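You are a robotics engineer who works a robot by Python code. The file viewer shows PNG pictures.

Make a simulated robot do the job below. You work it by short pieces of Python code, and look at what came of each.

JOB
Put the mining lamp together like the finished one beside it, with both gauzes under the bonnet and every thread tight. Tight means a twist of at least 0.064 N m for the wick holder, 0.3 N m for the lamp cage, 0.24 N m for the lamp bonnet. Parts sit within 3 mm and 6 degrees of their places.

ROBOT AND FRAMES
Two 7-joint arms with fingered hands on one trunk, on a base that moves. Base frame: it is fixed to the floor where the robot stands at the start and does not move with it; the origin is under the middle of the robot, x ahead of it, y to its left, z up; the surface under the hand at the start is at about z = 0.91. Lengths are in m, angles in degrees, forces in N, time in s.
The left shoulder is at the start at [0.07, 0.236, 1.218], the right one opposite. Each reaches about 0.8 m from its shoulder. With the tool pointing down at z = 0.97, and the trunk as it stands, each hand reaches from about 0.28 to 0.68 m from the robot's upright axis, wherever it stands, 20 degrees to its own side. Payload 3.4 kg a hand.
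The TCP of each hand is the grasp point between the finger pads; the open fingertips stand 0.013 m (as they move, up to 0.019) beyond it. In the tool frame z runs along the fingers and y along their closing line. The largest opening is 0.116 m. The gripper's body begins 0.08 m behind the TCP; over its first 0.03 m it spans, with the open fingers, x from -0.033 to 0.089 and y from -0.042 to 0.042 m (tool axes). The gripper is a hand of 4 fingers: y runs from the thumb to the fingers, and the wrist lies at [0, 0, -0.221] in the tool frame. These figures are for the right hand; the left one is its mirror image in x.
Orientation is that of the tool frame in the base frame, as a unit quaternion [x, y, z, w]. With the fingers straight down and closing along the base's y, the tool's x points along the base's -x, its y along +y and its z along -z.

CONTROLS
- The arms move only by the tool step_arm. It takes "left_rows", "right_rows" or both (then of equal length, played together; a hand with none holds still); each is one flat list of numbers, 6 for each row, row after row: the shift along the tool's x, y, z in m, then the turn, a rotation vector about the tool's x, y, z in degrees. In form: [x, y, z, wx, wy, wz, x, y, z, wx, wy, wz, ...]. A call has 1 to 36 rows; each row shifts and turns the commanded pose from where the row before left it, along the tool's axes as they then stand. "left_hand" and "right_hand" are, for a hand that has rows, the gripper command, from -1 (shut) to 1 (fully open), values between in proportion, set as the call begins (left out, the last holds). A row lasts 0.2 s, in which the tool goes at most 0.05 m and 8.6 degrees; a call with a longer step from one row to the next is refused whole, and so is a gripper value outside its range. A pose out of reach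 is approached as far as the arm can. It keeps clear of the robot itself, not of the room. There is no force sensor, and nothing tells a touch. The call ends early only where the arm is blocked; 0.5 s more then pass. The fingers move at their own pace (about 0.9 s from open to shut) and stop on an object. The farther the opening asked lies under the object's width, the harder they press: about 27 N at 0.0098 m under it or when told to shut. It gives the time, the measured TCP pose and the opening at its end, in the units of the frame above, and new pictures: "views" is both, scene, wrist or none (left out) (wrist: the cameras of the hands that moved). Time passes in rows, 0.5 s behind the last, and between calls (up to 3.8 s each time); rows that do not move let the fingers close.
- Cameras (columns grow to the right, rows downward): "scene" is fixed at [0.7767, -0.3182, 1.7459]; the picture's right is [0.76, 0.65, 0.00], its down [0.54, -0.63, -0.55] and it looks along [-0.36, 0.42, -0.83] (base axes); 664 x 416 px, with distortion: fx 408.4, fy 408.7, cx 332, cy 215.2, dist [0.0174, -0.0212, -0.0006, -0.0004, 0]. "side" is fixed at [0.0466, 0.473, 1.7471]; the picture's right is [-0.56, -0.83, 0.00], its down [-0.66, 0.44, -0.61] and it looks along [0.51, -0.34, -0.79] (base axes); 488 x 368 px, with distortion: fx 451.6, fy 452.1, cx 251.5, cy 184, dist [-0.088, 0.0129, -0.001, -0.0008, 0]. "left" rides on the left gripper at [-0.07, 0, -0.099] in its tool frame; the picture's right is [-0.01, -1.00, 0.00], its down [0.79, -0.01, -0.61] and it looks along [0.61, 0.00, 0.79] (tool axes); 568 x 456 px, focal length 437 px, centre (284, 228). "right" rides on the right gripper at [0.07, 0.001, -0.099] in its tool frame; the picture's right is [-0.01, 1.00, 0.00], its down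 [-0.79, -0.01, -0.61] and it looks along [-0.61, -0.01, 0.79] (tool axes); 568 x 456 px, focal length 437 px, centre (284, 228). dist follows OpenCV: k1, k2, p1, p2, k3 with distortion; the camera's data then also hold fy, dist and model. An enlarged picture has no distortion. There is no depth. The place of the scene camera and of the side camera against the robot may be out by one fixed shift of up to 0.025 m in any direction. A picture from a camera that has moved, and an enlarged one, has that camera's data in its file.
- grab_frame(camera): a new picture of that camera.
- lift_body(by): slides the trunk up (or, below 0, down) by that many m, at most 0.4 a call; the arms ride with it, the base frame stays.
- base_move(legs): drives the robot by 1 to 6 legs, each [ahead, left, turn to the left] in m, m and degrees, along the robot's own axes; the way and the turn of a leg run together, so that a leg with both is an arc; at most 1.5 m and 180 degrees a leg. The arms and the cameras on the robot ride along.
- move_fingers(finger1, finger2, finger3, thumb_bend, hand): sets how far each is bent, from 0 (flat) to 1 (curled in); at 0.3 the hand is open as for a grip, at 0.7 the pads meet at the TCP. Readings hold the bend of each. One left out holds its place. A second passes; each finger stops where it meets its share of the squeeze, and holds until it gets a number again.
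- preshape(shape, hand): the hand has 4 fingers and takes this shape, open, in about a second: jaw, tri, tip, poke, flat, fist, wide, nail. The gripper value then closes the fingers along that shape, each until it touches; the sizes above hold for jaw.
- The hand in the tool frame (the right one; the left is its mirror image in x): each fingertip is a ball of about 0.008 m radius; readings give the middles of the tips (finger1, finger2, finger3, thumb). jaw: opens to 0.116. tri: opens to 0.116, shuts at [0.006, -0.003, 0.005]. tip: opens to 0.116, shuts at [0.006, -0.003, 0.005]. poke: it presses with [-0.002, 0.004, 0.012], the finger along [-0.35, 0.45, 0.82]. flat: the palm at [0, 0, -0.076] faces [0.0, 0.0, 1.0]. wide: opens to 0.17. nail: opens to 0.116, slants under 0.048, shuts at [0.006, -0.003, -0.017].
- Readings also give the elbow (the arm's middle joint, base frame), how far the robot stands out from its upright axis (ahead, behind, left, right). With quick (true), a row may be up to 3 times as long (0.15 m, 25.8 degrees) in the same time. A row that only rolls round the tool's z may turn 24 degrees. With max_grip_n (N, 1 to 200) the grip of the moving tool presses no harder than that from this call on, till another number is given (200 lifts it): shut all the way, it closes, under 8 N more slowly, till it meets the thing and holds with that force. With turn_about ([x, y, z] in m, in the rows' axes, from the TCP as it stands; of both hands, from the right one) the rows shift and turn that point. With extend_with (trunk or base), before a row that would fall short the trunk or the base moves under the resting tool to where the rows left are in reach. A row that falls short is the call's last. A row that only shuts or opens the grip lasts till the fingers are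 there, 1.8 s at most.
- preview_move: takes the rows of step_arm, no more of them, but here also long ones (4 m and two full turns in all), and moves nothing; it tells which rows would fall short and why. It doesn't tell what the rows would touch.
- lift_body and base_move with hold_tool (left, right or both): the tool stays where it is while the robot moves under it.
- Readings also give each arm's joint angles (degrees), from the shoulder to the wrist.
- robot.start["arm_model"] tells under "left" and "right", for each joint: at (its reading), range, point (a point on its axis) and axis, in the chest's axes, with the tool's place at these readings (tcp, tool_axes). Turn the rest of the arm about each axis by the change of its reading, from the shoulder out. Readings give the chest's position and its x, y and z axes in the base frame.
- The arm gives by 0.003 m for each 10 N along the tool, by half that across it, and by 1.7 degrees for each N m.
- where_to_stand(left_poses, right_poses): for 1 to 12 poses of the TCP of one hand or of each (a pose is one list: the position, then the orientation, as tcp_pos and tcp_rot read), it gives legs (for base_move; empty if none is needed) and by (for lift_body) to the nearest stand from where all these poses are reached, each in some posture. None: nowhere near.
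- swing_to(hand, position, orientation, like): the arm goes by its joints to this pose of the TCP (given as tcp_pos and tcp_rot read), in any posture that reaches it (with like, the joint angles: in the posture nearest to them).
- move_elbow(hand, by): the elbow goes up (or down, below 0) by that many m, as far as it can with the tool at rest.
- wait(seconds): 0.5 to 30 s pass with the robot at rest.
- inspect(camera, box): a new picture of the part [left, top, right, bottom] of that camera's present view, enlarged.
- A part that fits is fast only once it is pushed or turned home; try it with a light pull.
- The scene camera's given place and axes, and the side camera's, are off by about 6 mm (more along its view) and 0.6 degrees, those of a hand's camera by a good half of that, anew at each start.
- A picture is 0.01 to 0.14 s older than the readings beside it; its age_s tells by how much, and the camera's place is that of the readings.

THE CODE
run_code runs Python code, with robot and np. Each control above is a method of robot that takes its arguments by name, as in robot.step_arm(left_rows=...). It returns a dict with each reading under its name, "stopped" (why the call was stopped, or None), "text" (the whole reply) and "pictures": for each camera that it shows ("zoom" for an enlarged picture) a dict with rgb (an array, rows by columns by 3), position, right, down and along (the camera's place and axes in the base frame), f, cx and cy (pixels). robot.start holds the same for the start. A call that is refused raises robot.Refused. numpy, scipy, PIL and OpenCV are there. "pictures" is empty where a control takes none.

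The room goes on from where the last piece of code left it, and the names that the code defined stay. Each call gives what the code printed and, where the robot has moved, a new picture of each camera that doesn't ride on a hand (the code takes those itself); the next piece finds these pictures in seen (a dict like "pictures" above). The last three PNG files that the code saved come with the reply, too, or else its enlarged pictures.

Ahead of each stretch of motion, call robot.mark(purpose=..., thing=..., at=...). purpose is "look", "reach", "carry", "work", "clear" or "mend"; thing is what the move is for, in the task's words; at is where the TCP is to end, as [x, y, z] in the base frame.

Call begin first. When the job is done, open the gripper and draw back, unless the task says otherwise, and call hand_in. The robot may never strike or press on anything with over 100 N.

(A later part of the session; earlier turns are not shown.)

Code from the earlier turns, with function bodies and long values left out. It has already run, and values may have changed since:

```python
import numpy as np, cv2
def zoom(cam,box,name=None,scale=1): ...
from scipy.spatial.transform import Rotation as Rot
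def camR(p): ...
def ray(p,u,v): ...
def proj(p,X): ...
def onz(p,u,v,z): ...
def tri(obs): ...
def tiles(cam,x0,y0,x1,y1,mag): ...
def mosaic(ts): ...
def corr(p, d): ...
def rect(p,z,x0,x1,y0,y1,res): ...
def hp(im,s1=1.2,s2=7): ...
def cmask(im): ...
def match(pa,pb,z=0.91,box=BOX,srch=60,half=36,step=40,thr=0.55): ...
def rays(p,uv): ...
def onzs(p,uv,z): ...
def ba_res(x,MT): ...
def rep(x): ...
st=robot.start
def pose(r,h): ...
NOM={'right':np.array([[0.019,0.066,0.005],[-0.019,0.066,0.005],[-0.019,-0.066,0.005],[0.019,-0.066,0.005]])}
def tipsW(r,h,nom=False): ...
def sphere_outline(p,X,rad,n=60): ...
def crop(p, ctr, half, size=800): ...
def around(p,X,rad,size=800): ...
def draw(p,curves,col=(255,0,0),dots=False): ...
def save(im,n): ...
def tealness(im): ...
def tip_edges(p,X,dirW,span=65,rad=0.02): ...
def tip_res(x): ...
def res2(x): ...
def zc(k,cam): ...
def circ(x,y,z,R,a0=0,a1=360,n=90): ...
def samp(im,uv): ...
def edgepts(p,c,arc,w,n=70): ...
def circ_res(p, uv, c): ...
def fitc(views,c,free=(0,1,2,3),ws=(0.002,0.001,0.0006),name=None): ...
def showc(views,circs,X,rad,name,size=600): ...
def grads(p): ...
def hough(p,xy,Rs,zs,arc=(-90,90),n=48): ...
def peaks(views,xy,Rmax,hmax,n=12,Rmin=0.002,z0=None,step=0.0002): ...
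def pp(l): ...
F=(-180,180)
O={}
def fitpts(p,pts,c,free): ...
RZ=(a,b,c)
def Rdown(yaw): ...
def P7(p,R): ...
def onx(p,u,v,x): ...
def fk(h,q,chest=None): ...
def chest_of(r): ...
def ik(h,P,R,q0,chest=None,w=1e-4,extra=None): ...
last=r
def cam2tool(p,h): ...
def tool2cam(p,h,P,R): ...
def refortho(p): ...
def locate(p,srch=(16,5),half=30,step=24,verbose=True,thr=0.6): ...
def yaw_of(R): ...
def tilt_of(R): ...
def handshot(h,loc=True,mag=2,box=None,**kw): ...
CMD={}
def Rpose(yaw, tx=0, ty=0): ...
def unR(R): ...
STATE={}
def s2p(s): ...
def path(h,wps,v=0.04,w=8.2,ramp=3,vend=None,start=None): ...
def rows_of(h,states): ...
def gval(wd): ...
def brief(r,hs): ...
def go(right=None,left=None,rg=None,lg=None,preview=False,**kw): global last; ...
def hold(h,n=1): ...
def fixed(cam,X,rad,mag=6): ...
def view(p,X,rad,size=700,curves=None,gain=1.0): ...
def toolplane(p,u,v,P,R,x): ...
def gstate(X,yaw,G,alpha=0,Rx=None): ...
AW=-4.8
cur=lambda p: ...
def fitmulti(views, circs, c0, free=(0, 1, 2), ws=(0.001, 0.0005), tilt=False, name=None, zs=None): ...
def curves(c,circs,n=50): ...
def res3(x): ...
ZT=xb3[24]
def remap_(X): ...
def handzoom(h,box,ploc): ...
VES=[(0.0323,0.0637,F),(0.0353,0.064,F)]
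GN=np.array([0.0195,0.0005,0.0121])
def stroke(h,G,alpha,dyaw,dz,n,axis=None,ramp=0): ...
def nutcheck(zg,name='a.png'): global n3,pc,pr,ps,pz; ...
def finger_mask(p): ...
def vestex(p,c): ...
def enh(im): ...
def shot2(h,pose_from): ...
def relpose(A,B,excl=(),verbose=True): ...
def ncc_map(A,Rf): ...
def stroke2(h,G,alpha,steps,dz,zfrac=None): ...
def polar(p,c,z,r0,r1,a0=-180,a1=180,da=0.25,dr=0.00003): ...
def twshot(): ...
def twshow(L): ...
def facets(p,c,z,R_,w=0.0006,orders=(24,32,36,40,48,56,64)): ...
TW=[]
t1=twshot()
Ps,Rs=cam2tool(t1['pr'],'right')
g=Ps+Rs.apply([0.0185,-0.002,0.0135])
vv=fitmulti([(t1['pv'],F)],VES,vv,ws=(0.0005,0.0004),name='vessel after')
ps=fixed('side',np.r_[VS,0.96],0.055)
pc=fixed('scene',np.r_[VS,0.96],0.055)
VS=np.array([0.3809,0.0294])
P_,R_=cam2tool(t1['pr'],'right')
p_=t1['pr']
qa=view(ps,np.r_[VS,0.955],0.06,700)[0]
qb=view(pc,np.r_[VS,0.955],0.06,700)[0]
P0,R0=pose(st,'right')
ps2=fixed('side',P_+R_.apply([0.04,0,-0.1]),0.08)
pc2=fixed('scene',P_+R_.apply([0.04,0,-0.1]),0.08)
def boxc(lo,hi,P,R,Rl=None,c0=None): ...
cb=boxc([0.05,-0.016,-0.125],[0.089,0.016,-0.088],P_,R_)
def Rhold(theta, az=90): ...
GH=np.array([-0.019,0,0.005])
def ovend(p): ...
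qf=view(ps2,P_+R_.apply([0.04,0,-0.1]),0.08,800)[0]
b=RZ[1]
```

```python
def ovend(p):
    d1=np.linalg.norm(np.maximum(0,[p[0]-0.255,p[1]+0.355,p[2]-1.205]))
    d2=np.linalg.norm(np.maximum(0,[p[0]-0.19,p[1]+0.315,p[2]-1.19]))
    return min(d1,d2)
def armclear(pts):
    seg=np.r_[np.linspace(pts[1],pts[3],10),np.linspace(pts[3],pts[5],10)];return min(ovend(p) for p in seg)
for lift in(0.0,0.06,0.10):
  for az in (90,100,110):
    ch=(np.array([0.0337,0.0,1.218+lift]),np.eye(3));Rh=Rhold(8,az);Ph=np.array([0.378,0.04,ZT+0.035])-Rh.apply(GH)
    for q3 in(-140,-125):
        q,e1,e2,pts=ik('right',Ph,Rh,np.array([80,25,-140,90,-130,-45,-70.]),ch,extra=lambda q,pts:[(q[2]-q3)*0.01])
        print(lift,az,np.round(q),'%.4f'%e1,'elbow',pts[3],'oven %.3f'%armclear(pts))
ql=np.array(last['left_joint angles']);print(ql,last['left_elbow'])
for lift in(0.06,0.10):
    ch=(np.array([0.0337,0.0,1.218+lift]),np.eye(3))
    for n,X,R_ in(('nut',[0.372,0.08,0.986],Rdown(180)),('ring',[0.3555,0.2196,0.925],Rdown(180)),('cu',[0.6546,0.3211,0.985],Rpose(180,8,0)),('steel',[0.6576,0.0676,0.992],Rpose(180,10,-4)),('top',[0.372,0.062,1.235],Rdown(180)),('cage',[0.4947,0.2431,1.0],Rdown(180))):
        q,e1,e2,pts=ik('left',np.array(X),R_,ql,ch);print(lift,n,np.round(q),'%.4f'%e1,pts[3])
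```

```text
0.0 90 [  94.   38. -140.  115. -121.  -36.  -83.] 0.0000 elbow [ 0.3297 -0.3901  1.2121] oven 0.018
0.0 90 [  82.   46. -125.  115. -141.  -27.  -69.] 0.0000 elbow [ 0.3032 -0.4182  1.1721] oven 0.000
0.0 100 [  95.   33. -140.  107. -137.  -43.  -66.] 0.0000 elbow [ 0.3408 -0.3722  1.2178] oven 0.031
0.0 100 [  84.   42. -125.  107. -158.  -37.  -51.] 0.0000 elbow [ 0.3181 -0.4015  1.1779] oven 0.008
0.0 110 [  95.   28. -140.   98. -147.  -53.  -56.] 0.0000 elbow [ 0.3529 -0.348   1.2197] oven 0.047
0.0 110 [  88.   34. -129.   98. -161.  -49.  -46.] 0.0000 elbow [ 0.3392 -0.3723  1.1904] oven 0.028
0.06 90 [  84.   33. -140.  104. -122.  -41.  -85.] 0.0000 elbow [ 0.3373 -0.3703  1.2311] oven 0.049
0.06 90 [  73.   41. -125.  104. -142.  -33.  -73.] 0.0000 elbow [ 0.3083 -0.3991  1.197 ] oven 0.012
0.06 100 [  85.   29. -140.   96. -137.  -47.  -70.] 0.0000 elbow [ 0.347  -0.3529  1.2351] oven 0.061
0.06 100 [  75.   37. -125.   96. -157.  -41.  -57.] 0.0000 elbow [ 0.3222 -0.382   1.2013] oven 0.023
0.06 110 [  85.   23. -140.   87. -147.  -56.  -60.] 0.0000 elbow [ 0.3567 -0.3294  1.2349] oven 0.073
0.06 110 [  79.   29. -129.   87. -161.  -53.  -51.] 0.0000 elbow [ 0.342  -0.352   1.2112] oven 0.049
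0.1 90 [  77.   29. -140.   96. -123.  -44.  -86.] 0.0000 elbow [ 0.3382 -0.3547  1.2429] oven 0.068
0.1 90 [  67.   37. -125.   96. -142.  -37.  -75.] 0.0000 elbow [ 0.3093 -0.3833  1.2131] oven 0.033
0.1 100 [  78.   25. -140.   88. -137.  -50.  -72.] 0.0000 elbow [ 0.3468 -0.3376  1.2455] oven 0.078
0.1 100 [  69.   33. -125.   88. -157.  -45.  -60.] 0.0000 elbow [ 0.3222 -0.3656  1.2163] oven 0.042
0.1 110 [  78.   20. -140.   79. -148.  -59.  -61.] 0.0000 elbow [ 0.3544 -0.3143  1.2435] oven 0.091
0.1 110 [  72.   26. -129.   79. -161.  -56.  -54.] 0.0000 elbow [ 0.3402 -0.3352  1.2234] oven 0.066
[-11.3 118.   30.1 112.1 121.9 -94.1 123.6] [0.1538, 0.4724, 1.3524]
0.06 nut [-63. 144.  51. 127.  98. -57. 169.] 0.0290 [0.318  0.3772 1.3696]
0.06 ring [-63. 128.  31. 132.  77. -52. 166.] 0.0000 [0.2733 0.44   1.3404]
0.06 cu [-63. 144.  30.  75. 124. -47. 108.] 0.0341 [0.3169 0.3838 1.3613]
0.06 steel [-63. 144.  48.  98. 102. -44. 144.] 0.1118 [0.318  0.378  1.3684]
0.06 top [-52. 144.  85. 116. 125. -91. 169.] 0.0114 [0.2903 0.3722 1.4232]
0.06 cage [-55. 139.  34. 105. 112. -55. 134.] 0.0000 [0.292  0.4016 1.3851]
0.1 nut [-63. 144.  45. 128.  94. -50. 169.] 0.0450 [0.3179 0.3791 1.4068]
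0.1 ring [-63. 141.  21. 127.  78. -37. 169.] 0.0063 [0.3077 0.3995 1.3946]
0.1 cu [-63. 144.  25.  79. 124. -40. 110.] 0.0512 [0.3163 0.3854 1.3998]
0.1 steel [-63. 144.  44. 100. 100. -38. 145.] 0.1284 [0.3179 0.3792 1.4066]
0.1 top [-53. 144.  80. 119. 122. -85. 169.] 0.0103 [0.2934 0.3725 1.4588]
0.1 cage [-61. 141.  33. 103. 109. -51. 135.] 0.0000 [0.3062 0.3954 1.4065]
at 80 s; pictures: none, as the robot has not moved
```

```python
LIFT=0.13;AZ=108;TH=8
ch=(np.array([0.0337,0.0,1.22+LIFT]),np.eye(3));Rh=Rhold(TH,AZ);uz=np.array([np.cos(np.radians(AZ)),np.sin(np.radians(AZ)),0])
Ph=np.r_[VS,ZT+0.035]-Rh.apply(GH)
Rpre=Rhold(TH+10,AZ);Ppre=Ph-uz*0.085+[0,0,0.045]
qh,e1,e2,pts=ik('right',Ph,Rh,np.array([80,25,-140,90,-130,-45,-70.]),ch,extra=lambda q,pts:[(q[2]+139)*0.01]);print(np.round(qh),e1,pts[3],armclear(pts))
qpre,e1,e2,pts=ik('right',Ppre,Rpre,qh,ch,extra=lambda q,pts:[(q[2]+139)*0.01]);print(np.round(qpre),e1,pts[3],armclear(pts),Ppre)
q0=np.array(last['right_joint angles'])
for t in np.linspace(0,1,9):
    p,R_,pts=fk('right',q0+(qpre-q0)*t,ch);print(p,np.round(R_.apply([0,0,1]),2),'wrist',pts[5],'%.3f'%armclear(pts))
print('left')
GL=np.array([0.019,0,0.005])
for seed in([100,15,-100,105,95,-85,-30],[60,30,-60,105,60,-85,-30],[130,20,-120,105,120,-70,-30]):
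    q,e1,e2,pts=ik('left',*s2p(gstate([0.370,0.058,0.98],300,GL,AW)),np.array(seed,float),ch);print(np.round(q),'%.4f'%e1,pts[3])
for Pl in ([0.37,0.10,1.12],[0.40,0.16,1.15]):
  for yw in(-60,):
    qL,e1,e2,pts=ik('left',np.array(Pl),Rdown(yw),np.array([95,15,-100,105,95,-85,-60.]),ch);print(np.round(qL),e1,pts[3])
    for t in np.linspace(0,1,9):
        p,R_,pts=fk('left',ql+(qL-ql)*t,ch);print(p,np.round(R_.apply([0,0,1]),2),'elbow',pts[3])
```

```text
[  72.   20. -139.   72. -148.  -61.  -63.] 1.2221114965160985e-08 [ 0.3457 -0.3132  1.2496] 0.09611264989624702
[  88.   34. -143.   86. -161.  -56.  -53.] 4.681149283488918e-06 [ 0.3359 -0.3775  1.3203] 0.12554309951659356 [ 0.4079 -0.0536  1.0093]
[0.3701 0.0432 1.1174] [-0.03  0.08 -1.  ] wrist [0.3771 0.026  1.338 ] 0.176
[0.4243 0.0697 1.0906] [ 0.09  0.28 -0.96] wrist [0.4036 0.0081 1.3023] 0.173
[0.4751 0.0835 1.074 ] [ 0.22  0.45 -0.87] wrist [ 0.4271 -0.0156  1.266 ] 0.165
[0.5133 0.0861 1.0644] [ 0.3   0.59 -0.75] wrist [ 0.4468 -0.0448  1.2301] 0.158
[0.5326 0.0794 1.0575] [ 0.32  0.72 -0.62] wrist [ 0.4621 -0.0791  1.195 ] 0.151
[0.5301 0.0639 1.049 ] [ 0.26  0.82 -0.51] wrist [ 0.4726 -0.1178  1.1616] 0.144
[0.506  0.0382 1.0368] [ 0.13  0.9  -0.42] wrist [ 0.4781 -0.1604  1.1305] 0.138
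[ 0.4635 -0.0002  1.022 ] [-0.07  0.93 -0.36] wrist [ 0.4782 -0.206   1.1024] 0.131
[ 0.4079 -0.0536  1.0093] [-0.29  0.9  -0.31] wrist [ 0.473  -0.2539  1.0777] 0.126
left
[  90.   26. -117.  117.   80.  -70.  -58.] 0.0000 [0.3572 0.3339 1.3363]
[ 56.  32. -85. 117.  61. -95. -67.] 0.0000 [0.3082 0.3564 1.2166]
[ 108.   14. -135.  117.   93.  -50.  -56.] 0.0000 [0.3642 0.2795 1.4167]
[  98.   42. -100.  129.   92.  -83.  -64.] 1.0856417412504948e-08 [0.3202 0.3986 1.3779]
[0.4182 0.3231 1.3003] [ 0.  0. -1.] elbow [0.1527 0.4693 1.4844]
[0.4087 0.3545 1.2716] [ 0.03 -0.1  -0.99] elbow [0.1247 0.4917 1.4455]
[0.4051 0.3519 1.2346] [ 0.03 -0.21 -0.98] elbow [0.1167 0.5049 1.3993]
[0.4086 0.318  1.2005] [ 0.02 -0.32 -0.95] elbow [0.1299 0.5082 1.3551]
[0.4131 0.2622 1.1766] [-0.02 -0.38 -0.92] elbow [0.1611 0.5015 1.3217]
[0.4108 0.1982 1.1627] [-0.06 -0.39 -0.92] elbow [0.2041 0.4857 1.3059]
[0.3987 0.1413 1.1524] [-0.09 -0.32 -0.94] elbow [0.2505 0.4621 1.3108]
[0.3814 0.1054 1.1385] [-0.08 -0.19 -0.98] elbow [0.2916 0.4325 1.3361]
[0.37 0.1  1.12] [-0.  0. -1.] elbow [0.3202 0.3986 1.3779]
[101.  54. -97. 127.  96. -87. -78.] 1.395994153885579e-08 [0.2808 0.4405 1.3816]
[0.4182 0.3231 1.3003] [ 0.  0. -1.] elbow [0.1527 0.4693 1.4844]
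[0.4075 0.3565 1.2786] [ 0.02 -0.08 -1.  ] elbow [0.1238 0.4891 1.4524]
[0.4017 0.3618 1.2483] [ 0.03 -0.17 -0.98] elbow [0.1121 0.5023 1.4131]
[0.4033 0.3408 1.218 ] [ 0.03 -0.26 -0.97] elbow [0.1188 0.5081 1.3743]
[0.4087 0.3003 1.1944] [ 0.   -0.32 -0.95] elbow [0.1419 0.5066 1.3435]
[0.4122 0.2505 1.1792] [-0.03 -0.33 -0.94] elbow [0.1766 0.4981 1.3268]
[0.4103 0.2034 1.1692] [-0.06 -0.28 -0.96] elbow [0.2161 0.4834 1.3277]
[0.4043 0.1703 1.16  ] [-0.05 -0.17 -0.98] elbow [0.2531 0.4638 1.3468]
[0.4  0.16 1.15] [-0.  0. -1.] elbow [0.2808 0.4405 1.3816]
at 80 s; pictures: none, as the robot has not moved
```

```python
robot.mark(purpose='clear',thing='wick holder',at=[0.375,-0.09,1.10])
r=go(right=hold('right',1),rg=gval(0.036))
z0=last['chest position'][2]
r=robot.lift_body(by=LIFT);last=r;dz=r['chest position'][2]-z0;print(r['stopped'],dz,r['right_tcp_pos'],r['left_tcp_pos'])
STATE['right'][2]+=LIFT;CMD['right']=s2p(STATE['right'])
r=go(right=path('right',[[0.375,-0.095,1.10,345,0,8]],ramp=2),rg=1)
CH=chest_of(last);q0=np.array(last['right_joint angles'])
Rpre=Rhold(TH+8,AZ);Ppre=Ph-uz*0.075+[0,0,0.04]
qpre,e1,e2,pts=ik('right',Ppre,Rpre,qh,CH,extra=lambda q,pts:[(q[2]+142)*0.01]);print(np.round(qpre),e1,pts[3],armclear(pts),Ppre)
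for t in np.linspace(0,1,9):
    p,R_,pts=fk('right',q0+(qpre-q0)*t);tips=p+R_.apply(NOM['right']);print(p,'tips ymax %.3f zmin %.3f'%(tips[:,1].max(),tips[:,2].min()),'wrist',pts[5],'%.3f'%armclear(pts))
```

```text
t 80.8 stopped: None chest z 1.2201
  right pos [0.372  0.0458 0.9867] err mm [-0.7 -0.8  1.8] yaw err 0.02 tilt err -0.14 -0.02 w 0.0357 
    q [93.1, 14.4, -94.8, 109.2, -86.9, 80.6, 70.4] elbow [0.3736, -0.2761, 1.2316] 
    tips [[0.0193, 0.0247, 0.0047], [-0.0191, 0.0246, 0.0049], [-0.0193, -0.0254, 0.0046], [0.0188, -0.0269, 0.0052]] [0.58, 0.58, 0.58, 0.57]
None 0.12870000000000004 [0.3718, 0.0461, 1.1147] [0.4205, 0.3264, 1.2965]
t 85.0 stopped: None chest z 1.3477
  right pos [ 0.3739 -0.0968  1.1021] err mm [-1.1 -1.8  2.1] yaw err 0.02 tilt err 0.02 0.09 w 0.1158 
    q [91.8, 48.9, -97.5, 131.3, -92.3, 76.5, 7.4] elbow [0.303, -0.4216, 1.3496] 
    tips [[0.0193, 0.0662, 0.0045], [-0.0192, 0.0664, 0.0038], [-0.0188, -0.0657, 0.0045], [0.0191, -0.0652, 0.0054]] [0.3, 0.3, 0.3, 0.29]
[  86.   33. -142.   85. -159.  -57.  -55.] 1.0154543268456188e-08 [ 0.3379 -0.3706  1.3101] 0.11830137983294875 [ 0.4048 -0.0441  1.0043]
[ 0.3708 -0.0966  1.101 ] tips ymax -0.028 zmin 1.086 wrist [ 0.37   -0.1282  1.3202] 0.144
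[ 0.4201 -0.0585  1.0796] tips ymax 0.008 zmin 1.051 wrist [ 0.3925 -0.1299  1.2873] 0.141
[ 0.4648 -0.0305  1.0646] tips ymax 0.031 zmin 1.025 wrist [ 0.4117 -0.1353  1.2523] 0.137
[ 0.4979 -0.0108  1.0546] tips ymax 0.046 zmin 1.008 wrist [ 0.4274 -0.1447  1.2162] 0.134
[0.5146 0.0021 1.0471] tips ymax 0.053 zmin 0.999 wrist [ 0.4401 -0.1581  1.1806] 0.130
[0.5119 0.0082 1.0393] tips ymax 0.050 zmin 0.996 wrist [ 0.45   -0.1754  1.1465] 0.127
[0.49   0.0051 1.029 ] tips ymax 0.033 zmin 0.993 wrist [ 0.458  -0.1963  1.1153] 0.124
[ 0.4522 -0.0111  1.0165] tips ymax 0.001 zmin 0.989 wrist [ 0.4645 -0.2202  1.088 ] 0.121
[ 0.4048 -0.0441  1.0043] tips ymax -0.014 zmin 0.985 wrist [ 0.4706 -0.2465  1.0653] 0.118
at 85 s; pictures: scene, side
```

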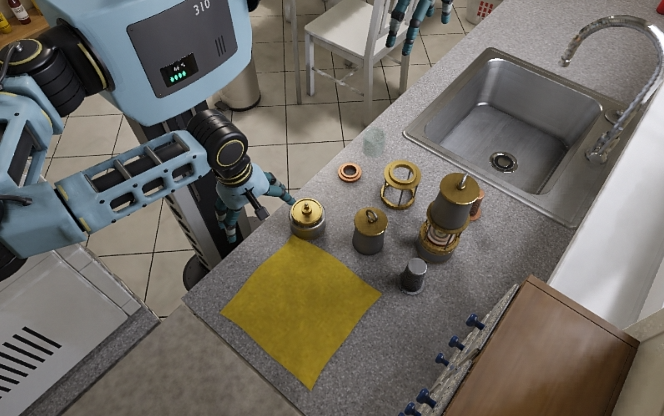

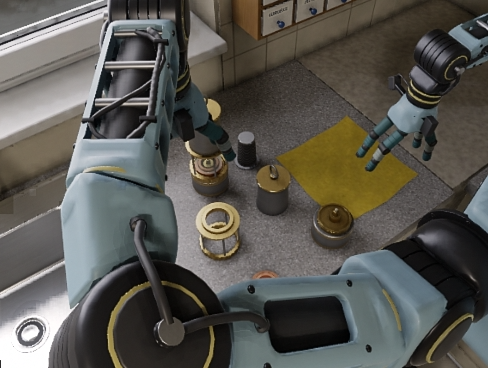

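```python
def cyld(p,c,R_,z0,z1):
    return np.hypot(max(0,np.linalg.norm(p[:2]-c[:2])-R_),max(0,p[2]-z1,z0-p[2]))
def handpts(P,R,w=0.116,h='right'):
    yt=w/2+0.008;yk=0.033+0.43*yt;out=[]
    for sx in(-1,1):
        for sy in(-1,1):
            a,b,c=np.array([sx*0.019,sy*yt,0.005]),np.array([sx*0.019,sy*yk,-0.046]),np.array([sx*0.019,sy*0.025,-0.088])
            out+=[(a+(b-a)*t,0.009+0.003*t) for t in np.linspace(0,1,5)]+[(b+(c-b)*t,0.012) for t in(0.33,0.66,1)]
    sg=1 if h=='right' else -1
    out+=[(np.array([sg*0.076,0,-0.107]),0.017),(np.array([-sg*0.045,0,-0.105]),0.016),(np.array([0,0.012,-0.11]),0.036),(np.array([0,-0.012,-0.11]),0.036),(np.array([0,0,-0.165]),0.036),(np.array([0,0,-0.221]),0.048)]
    return [(P+R.apply(a),r_) for a,r_ in out]
OB={'bonnet':(O['bon'],0.038,ZT,ZT+0.093),'bonring':(O['bon'],0.016,ZT,ZT+0.13),'steel':(O['steel'],0.025,ZT,ZT+0.085),'lamp':(O['lamp'],0.045,ZT,ZT+0.235),'lampring':(O['lamp'],0.016,ZT,ZT+0.272),'cage':(O['cage'],0.045,ZT,ZT+0.097),'glass':(O['glass'],0.03,ZT,ZT+0.058),'cu':(O['cu'],0.021,ZT,ZT+0.077)}
def clearance(hp_,skip=()):
    d={k:min(cyld(p,*o)-r_ for p,r_ in hp_) for k,o in OB.items() if k not in skip};k=min(d,key=d.get);return round(d[k],3),k,round(min(p[2]-r_ for p,r_ in hp_)-ZT,3)
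for back,up in((0.10,0.06),(0.12,0.06),(0.11,0.08)):
    Rpre=Rhold(TH+12,AZ);Ppre=Ph-uz*back+[0,0,up]
    qpre,e1,e2,pts=ik('right',Ppre,Rpre,qh,CH,extra=lambda q,pts:[(q[2]+140)*0.01]);print(np.round(qpre),e1,pts[3],armclear(pts),Ppre)
    print(min(clearance(handpts(*fk('right',q0+(qpre-q0)*t)[:2])) for t in np.linspace(0,1,21)))
ps=fixed('side',np.r_[VS,0.96],0.055);pc=fixed('scene',np.r_[VS,0.96],0.055)
v=fitmulti([(ps,F),(pc,F)],VES,np.r_[VS,ZT],ws=(0.001,0.0005),name='vessel')
NUTF=[(0.0117,0.0119,(-130,130)),(0.0117,0.0,(-60,60)),(0.0059,0.0119,(-80,80))]
n4=fitmulti([(ps,F),(pc,F)],NUTF,np.r_[v[:2],0.9698],ws=(0.0008,0.0004),name='nut')
save(np.hstack([view(p,np.r_[VS,0.97],0.04,700,curves(v,VES)+curves(n4,NUTF),gain=1.3)[1] for p in(ps,pc)]),'a.png')
pl_=fixed('side',np.r_[O['lamp'][:2],0.98],0.05);pl2=fixed('scene',np.r_[O['lamp'][:2],0.98],0.05)
nl=fitmulti([(pl_,F),(pl2,F),(zc('r_lamp','right'),F)],[(0.0117,0.0119,F)],np.r_[O['lamp'][:2],0.9695],ws=(0.0008,0.0004),name='finished nut')
save(np.hstack([view(p,np.r_[O['lamp'][:2],0.985],0.05,700,curves(nl,NUTF[:1]),gain=1.3)[1] for p in(pl_,pl2)]),'b.png')
```

```text
[  92.   36. -144.   88. -161.  -56.  -52.] 0.006902028300292628 [ 0.3328 -0.3833  1.3326] 0.13274269187843377 [ 0.4125 -0.0679  1.0243]
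(np.float64(0.056), 'bonring', np.float64(0.094))
[  91.   37. -144.   84. -161.  -60.  -52.] 0.012041560050860716 [ 0.3305 -0.3862  1.3271] 0.12902527421877458 [ 0.4187 -0.0869  1.0243]
(np.float64(0.053), 'bonring', np.float64(0.092))
[  94.   37. -144.   89. -161.  -58.  -50.] 0.013212573974712908 [ 0.3293 -0.3894  1.3412] 0.1371190095027326 [ 0.4156 -0.0774  1.0443]
(np.float64(0.061), 'bonring', np.float64(0.104))
vessel [0.381  0.029  0.9099] tilt [0. 0.] med 0.00012 inl 0.65 282
nut [0.3809 0.029  0.97  ] tilt [0. 0.] med 0.00011 inl 0.67 192
finished nut [0.6479 0.1765 0.9698] tilt [0. 0.] med 0.00020 inl 0.50 196
at 85 s; pictures: a.png, b.png
```

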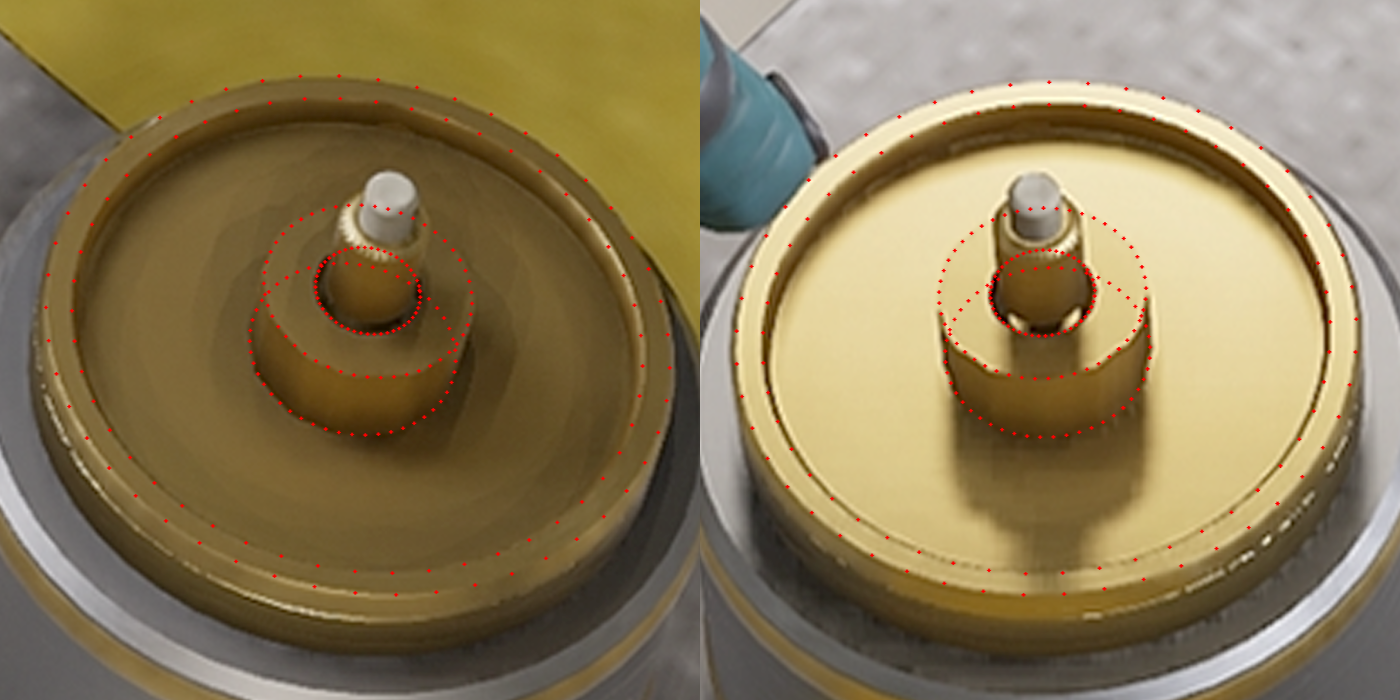

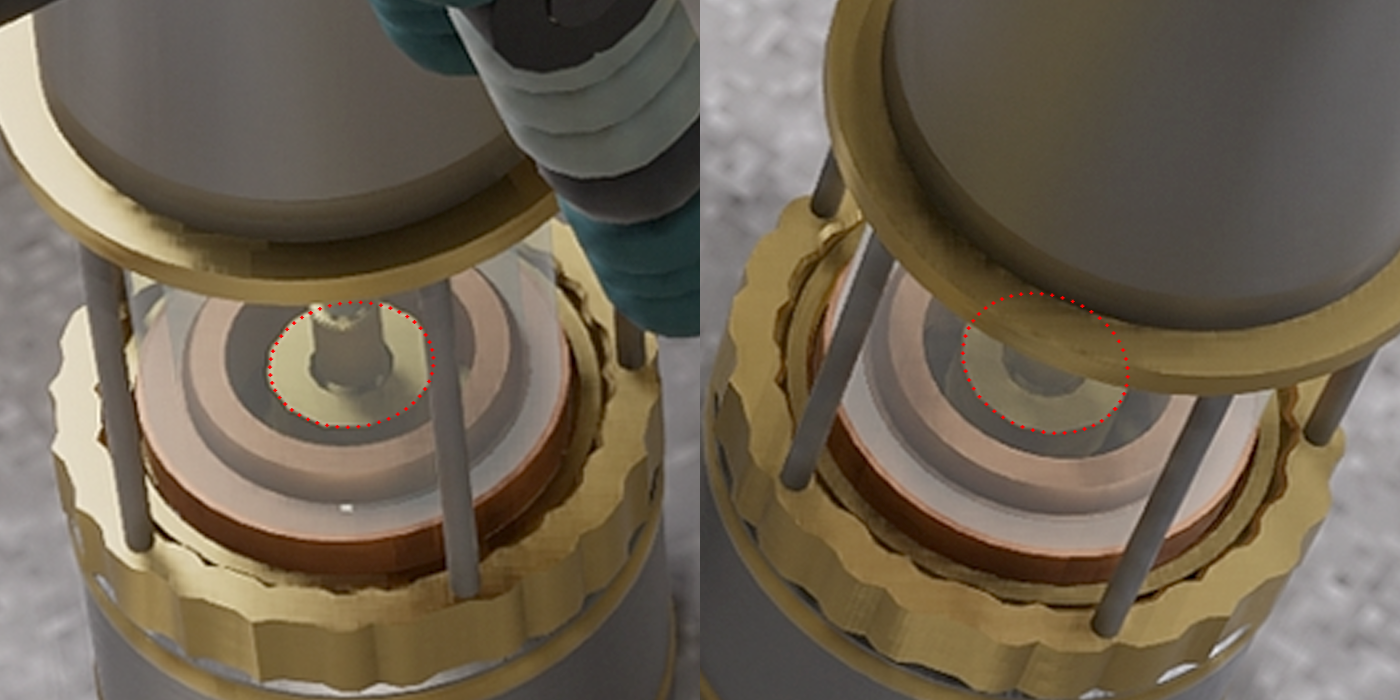

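```python
VS=np.array([0.381,0.029])
for az in (98,101):
    Rpre=Rhold(TH+8,az);Ppre=Ph-uz*0.09+[-0.008,0,0.05]
    qpre,e1,e2,pts=ik('right',Ppre,Rpre,qh,CH,extra=lambda q,pts:[(q[2]+140)*0.01]);cl=min(clearance(handpts(*fk('right',q0+(qpre-q0)*t)[:2])) for t in np.linspace(0,1,21))
    print(np.round(qpre),e1,pts[3],armclear(pts),Ppre,cl)
assert e1<1e-4 and cl[0]>0.035
robot.mark(purpose='reach',thing='lamp vessel',at=[float(x) for x in Ph])
r=robot.swing_to(hand='right',position=[float(x) for x in Ppre],orientation=[float(x) for x in Rpre.as_quat()],like=[float(x) for x in qpre]);last=r
y,tx,ty=unR(Rpre);STATE['right']=np.r_[Ppre,y%360,tx,ty];CMD['right']=s2p(STATE['right']);brief(r,['right'])
pr=handshot('right');save(pr['rgb'],'a.png')
```

```text
[  87.   44. -140.   96. -158.  -47.  -57.] 1.6446748543461412e-08 [ 0.3094 -0.4127  1.3152] 0.0993310037279463 [ 0.4014 -0.0584  1.0143] (np.float64(0.062), 'bonring', np.float64(0.085))
[  87.   42. -140.   93. -160.  -50.  -55.] 1.5541084525413813e-08 [ 0.3149 -0.406   1.3152] 0.10489228955990333 [ 0.4014 -0.0584  1.0143] (np.float64(0.061), 'bonring', np.float64(0.086))
t 87.7 stopped: None chest z 1.3482
  right pos [ 0.4014 -0.0591  1.015 ] err mm [-0.  -0.7  0.7] yaw err -0.13 tilt err 0.14 -0.02 w 0.1158 
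    q [86.2, 43.6, -138.4, 94.3, -162.0, -49.3, -54.0] elbow [0.3108, -0.4129, 1.3145] 
    tips [[0.0193, 0.0662, 0.0045], [-0.0192, 0.0664, 0.0038], [-0.0188, -0.0657, 0.0045], [0.0191, -0.0652, 0.0054]] [0.3, 0.3, 0.3, 0.29]
locate n=128 med=0.00003 spread [0.0558 0.0895]
right seen tcp [ 0.4011 -0.0585  1.0143] yaw 100.54 tilt [-10.3548  54.0624] | read [ 0.4014 -0.0591  1.015 ] yaw 100.79 | cmd (array([ 0.4014, -0.0584,  1.0143]), np.float64(101.0))
at 88 s; pictures: scene, side, a.png
```

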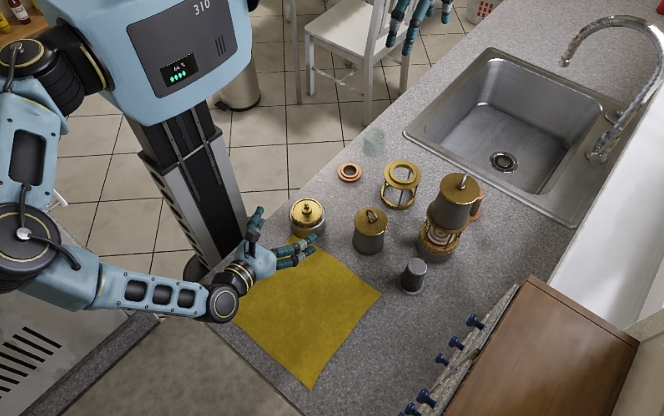

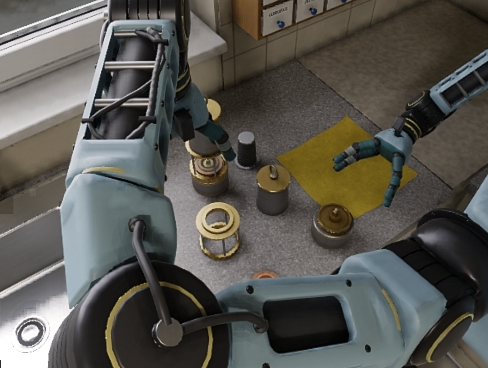

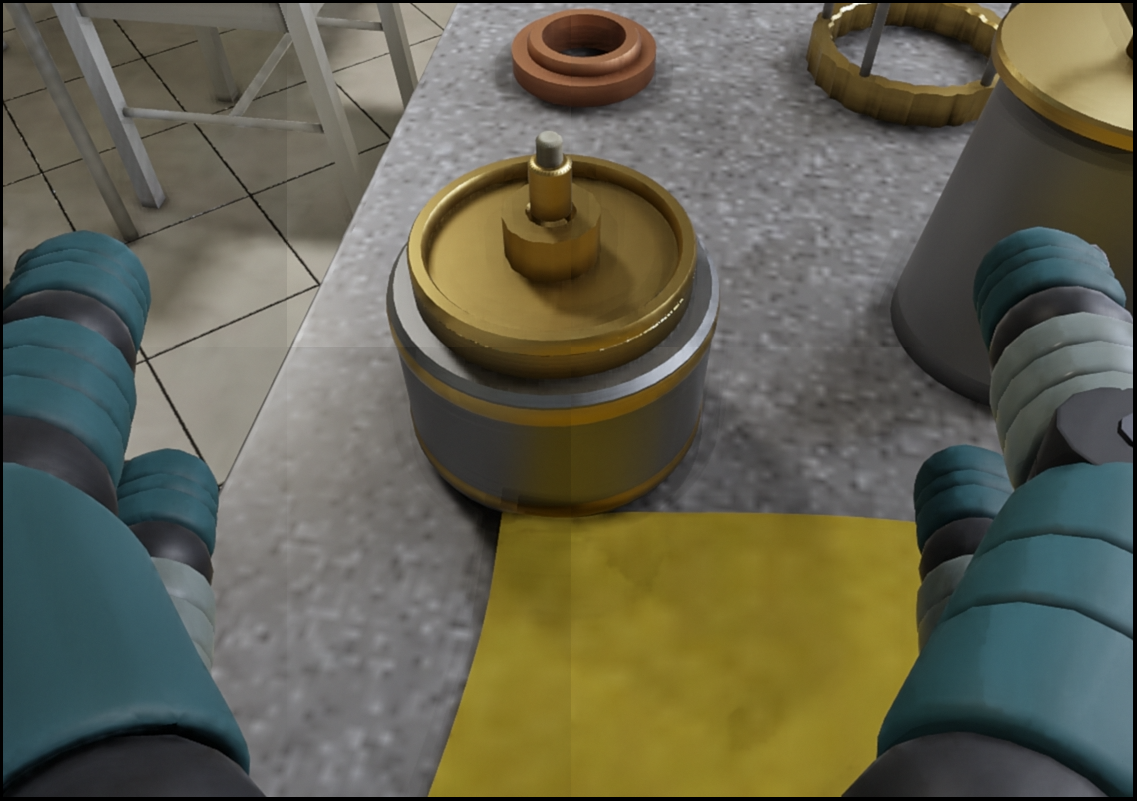

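```python
def st_of(h,P,R):
    y,tx,ty=unR(R);y0=STATE[h][3];return np.r_[P,y0+((y-y0+180)%360-180),tx,ty]
Ph=np.r_[VS,ZT+0.035]-Rh.apply(GH)
pa=path('right',[st_of('right',Ph-uz*0.035+[0,0,0.008],Rhold(TH+1,AZ-1)),st_of('right',Ph,Rh)],v=0.022,ramp=2)
go(right=pa,preview=True)
print(min(clearance(handpts(*s2p(s))) for s in pa),min(clearance(handpts(*s2p(s)))[2] for s in pa))
r=go(right=pa)
print('oven',armclear(fk('right',r['right_joint angles'],chest_of(r))[2]))
assert not r['stopped']
r=robot.move_fingers(finger2=0.7,finger3=0.7,hand='right');last=r;brief(r,['right'])
pr=handshot('right');save(pr['rgb'],'a.png')
```

```text
7 rows: every row is in reach
right fingertips at the last pose, as now bent (base frame): [[0.442, 0.053, 0.983], [0.444, 0.049, 0.945], [0.318, 0.008, 0.945], [0.316, 0.014, 0.982]]
(np.float64(0.038), 'bonnet', np.float64(0.009)) 0.009
t 89.6 stopped: None chest z 1.3482
  right pos [0.3814 0.0271 0.9639] err mm [-0.3  0.3 -0.4] yaw err -0.38 tilt err 0.51 -0.26 w 0.1158 
    q [68.9, 24.9, -130.8, 74.0, -158.4, -57.3, -58.2] elbow [0.3366, -0.3315, 1.2396] 
    tips [[0.0193, 0.0662, 0.0045], [-0.0192, 0.0664, 0.0038], [-0.0188, -0.0657, 0.0045], [0.0191, -0.0652, 0.0054]] [0.3, 0.3, 0.3, 0.29]
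oven 0.07768141515262063
t 90.7 stopped: None chest z 1.3482
  right pos [0.3817 0.0269 0.9641] err mm [-0.   0.1 -0.2] yaw err -0.38 tilt err 0.59 -0.18 w 0.1172 
    q [68.9, 24.9, -130.8, 74.1, -158.4, -57.3, -58.2] elbow [0.3349, -0.3316, 1.2362] 
    tips [[0.0193, 0.0662, 0.0045], [-0.0191, 0.0492, 0.0095], [-0.0187, -0.0483, 0.0088], [0.0191, -0.0652, 0.0054]] [0.3, 0.41, 0.42, 0.29]
locate n=114 med=0.00004 spread [0.0417 0.0658]
right seen tcp [0.381  0.0273 0.9637] yaw 107.22 tilt [-17.3985  53.9521] | read [0.3817 0.0269 0.9641] yaw 107.51 | cmd (array([0.3817, 0.0268, 0.9643]), np.float64(108.0))
at 91 s; pictures: scene, side, a.png
```

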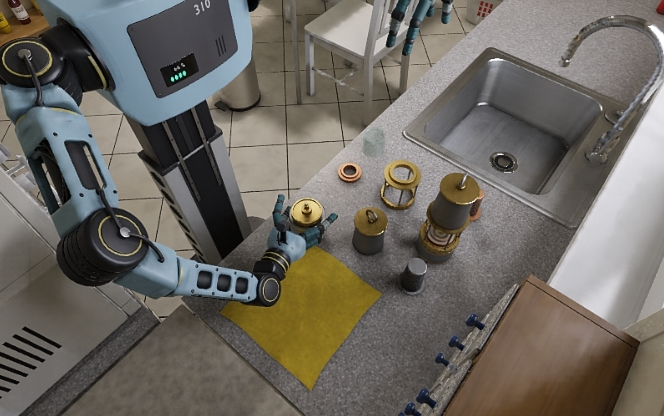

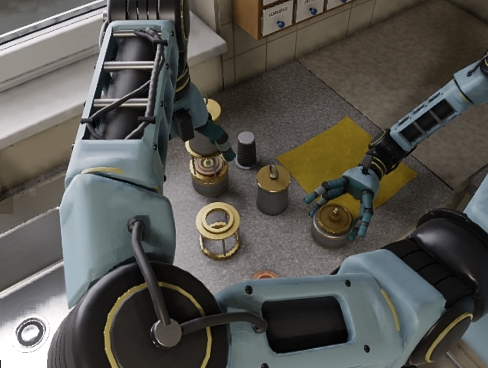

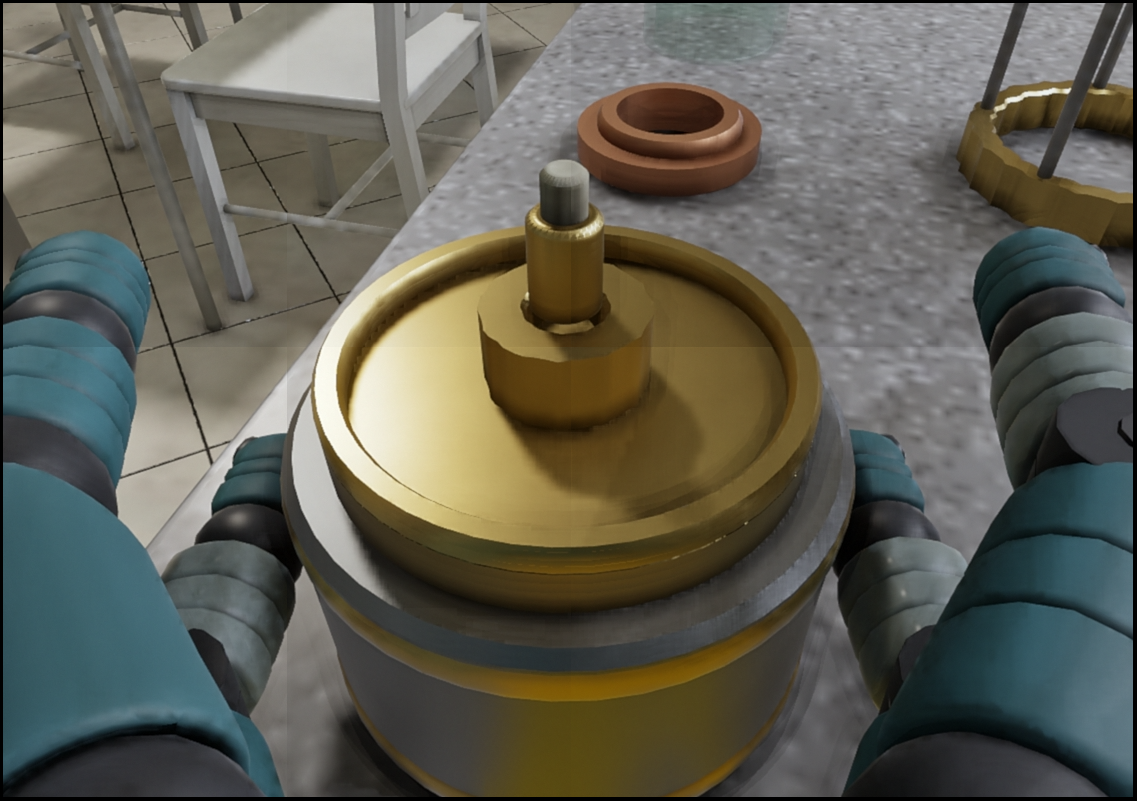

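```python
s=STATE['right']+[-0.0098,0.030,0.0003,0,0,0]
robot.mark(purpose='mend',thing='lamp vessel',at=[float(x) for x in s[:3]])
r=go(right=path('right',[s],v=0.009,ramp=2))
print('oven',armclear(fk('right',r['right_joint angles'],chest_of(r))[2]))
def vescheck(g,cams=('side','scene')):
    global ps,pc,pr
    ps=fixed('side',np.r_[g[:2],0.96],0.055);pc=fixed('scene',np.r_[g[:2],0.96],0.055);pr=handshot('right')
    v=fitmulti([(ps,F),(pc,F),(pr,F)],VES,np.r_[g[:2],ZT],ws=(0.002,0.001,0.0005),name='vessel')
    v2=fitmulti([(ps,F),(pc,F),(pr,F)],VES,v,ws=(0.0005,),name='vessel',tilt=True)
    return v
v=vescheck(VS+[-0.0098,0.030]);VS=v[:2].copy()
save(np.hstack([view(p,np.r_[VS,0.96],0.055,600,curves(v,VES),gain=1.3)[1] for p in(ps,pc,pr)]),'a.png')
CH=chest_of(last);ql=np.array(last['left_joint angles'])
for yw in (300,310):
    sL=gstate(np.r_[VS+[0.005,0.05],1.09],yw,GN,AW)
    qL,e1,e2,pts=ik('left',*s2p(sL),np.array([90,26,-110,117,80,-70,-58.]),CH);print(np.round(qL),e1,pts[3])
    print([ (np.round(fk('left',ql+(qL-ql)*t)[0],2).tolist(),clearance(handpts(*fk('left',ql+(qL-ql)*t)[:2],h='left'))[0]) for t in np.linspace(0,1,6)])
```

```text
t 92.2 stopped: None chest z 1.3482
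  right pos [0.3725 0.0559 0.9646] err mm [ 0.6 -0.9 -0. ] yaw err -0.26 tilt err 0.24 -0.28 w 0.1172 
    q [68.0, 22.0, -129.4, 75.1, -157.3, -53.3, -58.5] elbow [0.3355, -0.3174, 1.2339] 
    tips [[0.0193, 0.0662, 0.0045], [-0.0191, 0.0492, 0.0095], [-0.0191, -0.0479, 0.0091], [0.0191, -0.0652, 0.0054]] [0.3, 0.41, 0.42, 0.29]
oven 0.08226246399506061
locate n=137 med=0.00004 spread [0.0419 0.0599]
right seen tcp [0.3717 0.0574 0.9638] yaw 106.95 tilt [-17.4016  53.9471] | read [0.3725 0.0559 0.9646] yaw 106.85 | cmd (array([0.3719, 0.0568, 0.9646]), np.float64(108.0))
vessel [0.3714 0.0589 0.9099] tilt [0. 0.] med 0.00013 inl 0.61 407
vessel [0.3714 0.0588 0.9099] tilt [0.0169 0.0818] med 0.00012 inl 0.61 407
[ 101.   43. -105.  128.   93.  -83.  -66.] 8.42879896188846e-09 [0.3172 0.4024 1.3825]
[([0.42, 0.32, 1.3], np.float64(0.226)), ([0.4, 0.36, 1.25], np.float64(0.246)), ([0.41, 0.31, 1.19], np.float64(0.164)), ([0.41, 0.21, 1.15], np.float64(0.125)), ([0.38, 0.13, 1.13], np.float64(0.107)), ([0.37, 0.13, 1.1], np.float64(0.094))]
[ 101.   43. -105.  128.   94.  -83.  -56.] 7.99660912681454e-09 [0.3172 0.4025 1.3822]
[([0.42, 0.32, 1.3], np.float64(0.226)), ([0.4, 0.36, 1.25], np.float64(0.246)), ([0.41, 0.31, 1.19], np.float64(0.164)), ([0.41, 0.21, 1.15], np.float64(0.123)), ([0.38, 0.13, 1.13], np.float64(0.112)), ([0.36, 0.12, 1.1], np.float64(0.103))]
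at 92 s; pictures: scene, side, a.png
```

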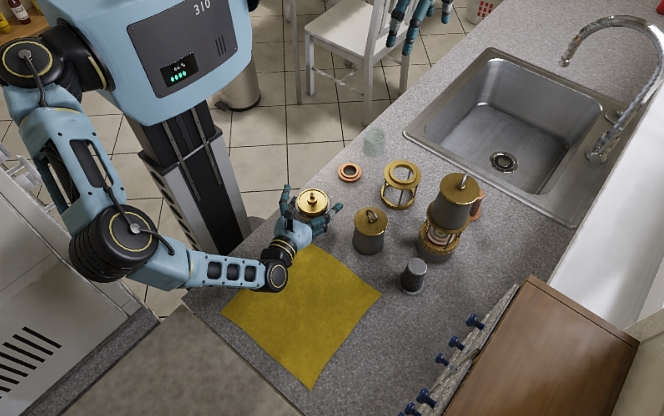

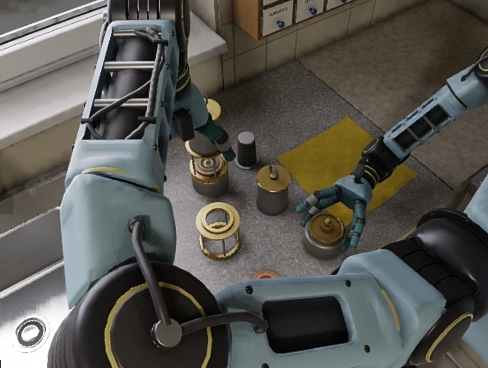

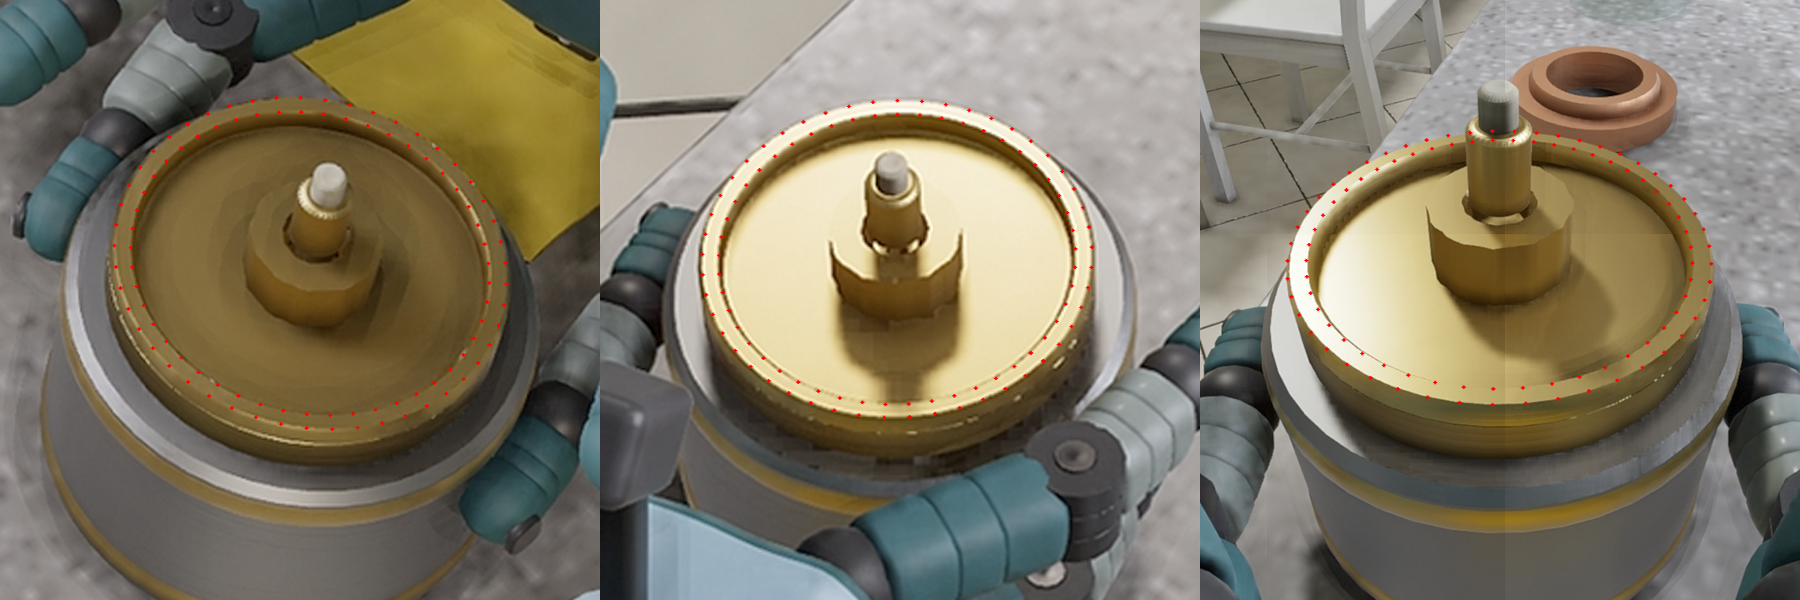

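```python
sL=gstate(np.r_[VS+[0.0,0.03],1.075],308,GN,AW)
qL,e1,e2,pts=ik('left',*s2p(sL),np.array([90,26,-110,117,80,-70,-58.]),CH,extra=lambda q,pts:[(q[2]+105)*0.01]);print(np.round(qL),e1,pts[3])
RH=handpts(*CMD['right'])
def handgap(P,R,w=0.116): 
    return round(min(np.linalg.norm(p-q)-a-b for p,a in handpts(P,R,w,'left') for q,b in RH),3)
g=[handgap(*fk('left',ql+(qL-ql)*t)[:2]) for t in np.linspace(0,1,11)];print(g)
print('at nut',[handgap(*s2p(gstate(np.r_[VS,0.972],yw,GN,AW)),0.036) for yw in(320,308,288,268,250)])
assert min(g)>0.03
P_,R_=s2p(sL)
robot.mark(purpose='reach',thing='wick holder',at=[float(x) for x in gstate(np.r_[VS,0.972],308,GN,AW)[:3]])
r=robot.swing_to(hand='left',position=[float(x) for x in P_],orientation=[float(x) for x in R_.as_quat()],like=[float(x) for x in qL]);last=r
STATE['left']=sL.copy();CMD['left']=s2p(sL);brief(r,['left','right'])
pl=handshot('left');save(pl['rgb'],'a.png')
pa=path('left',[gstate(np.r_[VS,1.01],308,GN,AW),gstate(np.r_[VS,0.9725],308,GN,AW)],v=0.015,ramp=2)
go(left=pa,preview=True)
```

```text
[  98.   39. -105.  127.   92.  -82.  -55.] 6.205162523935929e-09 [0.3311 0.3848 1.3719]
[np.float64(0.338), np.float64(0.336), np.float64(0.321), np.float64(0.297), np.float64(0.267), np.float64(0.215), np.float64(0.168), np.float64(0.128), np.float64(0.087), np.float64(0.07), np.float64(0.08)]
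at nut [np.float64(0.008), np.float64(0.015), np.float64(0.015), np.float64(0.014), np.float64(0.004)]
t 96.4 stopped: None chest z 1.349
  left pos [0.3601 0.1051 1.0886] err mm [-0.4  1.4 -0.1] yaw err 0.10 tilt err -0.06 -0.02 w 0.1157 
    q [94.6, 39.2, -101.9, 127.5, 90.1, -84.5, -54.1] elbow [0.3325, 0.3866, 1.363] 
    tips [[-0.0195, 0.0661, 0.0046], [0.0195, 0.0663, 0.0047], [0.0193, -0.0668, 0.0047], [-0.0189, -0.0655, 0.0055]] [0.3, 0.3, 0.3, 0.3]
  right pos [0.3725 0.0555 0.9647] err mm [ 0.6 -1.3  0.1] yaw err -0.01 tilt err -0.05 -0.08 w 0.1172 
    q [68.5, 21.5, -130.5, 74.8, -156.0, -54.2, -59.2] elbow [0.3392, -0.3153, 1.238] 
    tips [[0.0193, 0.0662, 0.0045], [-0.0191, 0.0492, 0.0095], [-0.0188, -0.047, 0.0086], [0.0191, -0.0652, 0.0054]] [0.3, 0.41, 0.42, 0.29]
locate n=101 med=0.00003 spread [0.0865 0.063 ]
left seen tcp [0.3605 0.1045 1.0886] yaw -51.94 tilt [-2.991  3.689] | read [0.3601 0.1051 1.0886] yaw -51.90 | cmd (array([0.3605, 0.1037, 1.0887]), np.float64(-52.0))
9 rows: every row is in reach
left fingertips at the last pose, as now bent (base frame): [[0.296, 0.048, 0.983], [0.32, 0.019, 0.98], [0.424, 0.1, 0.98], [0.4, 0.13, 0.983]]
at 96 s; pictures: scene, side, a.png
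```

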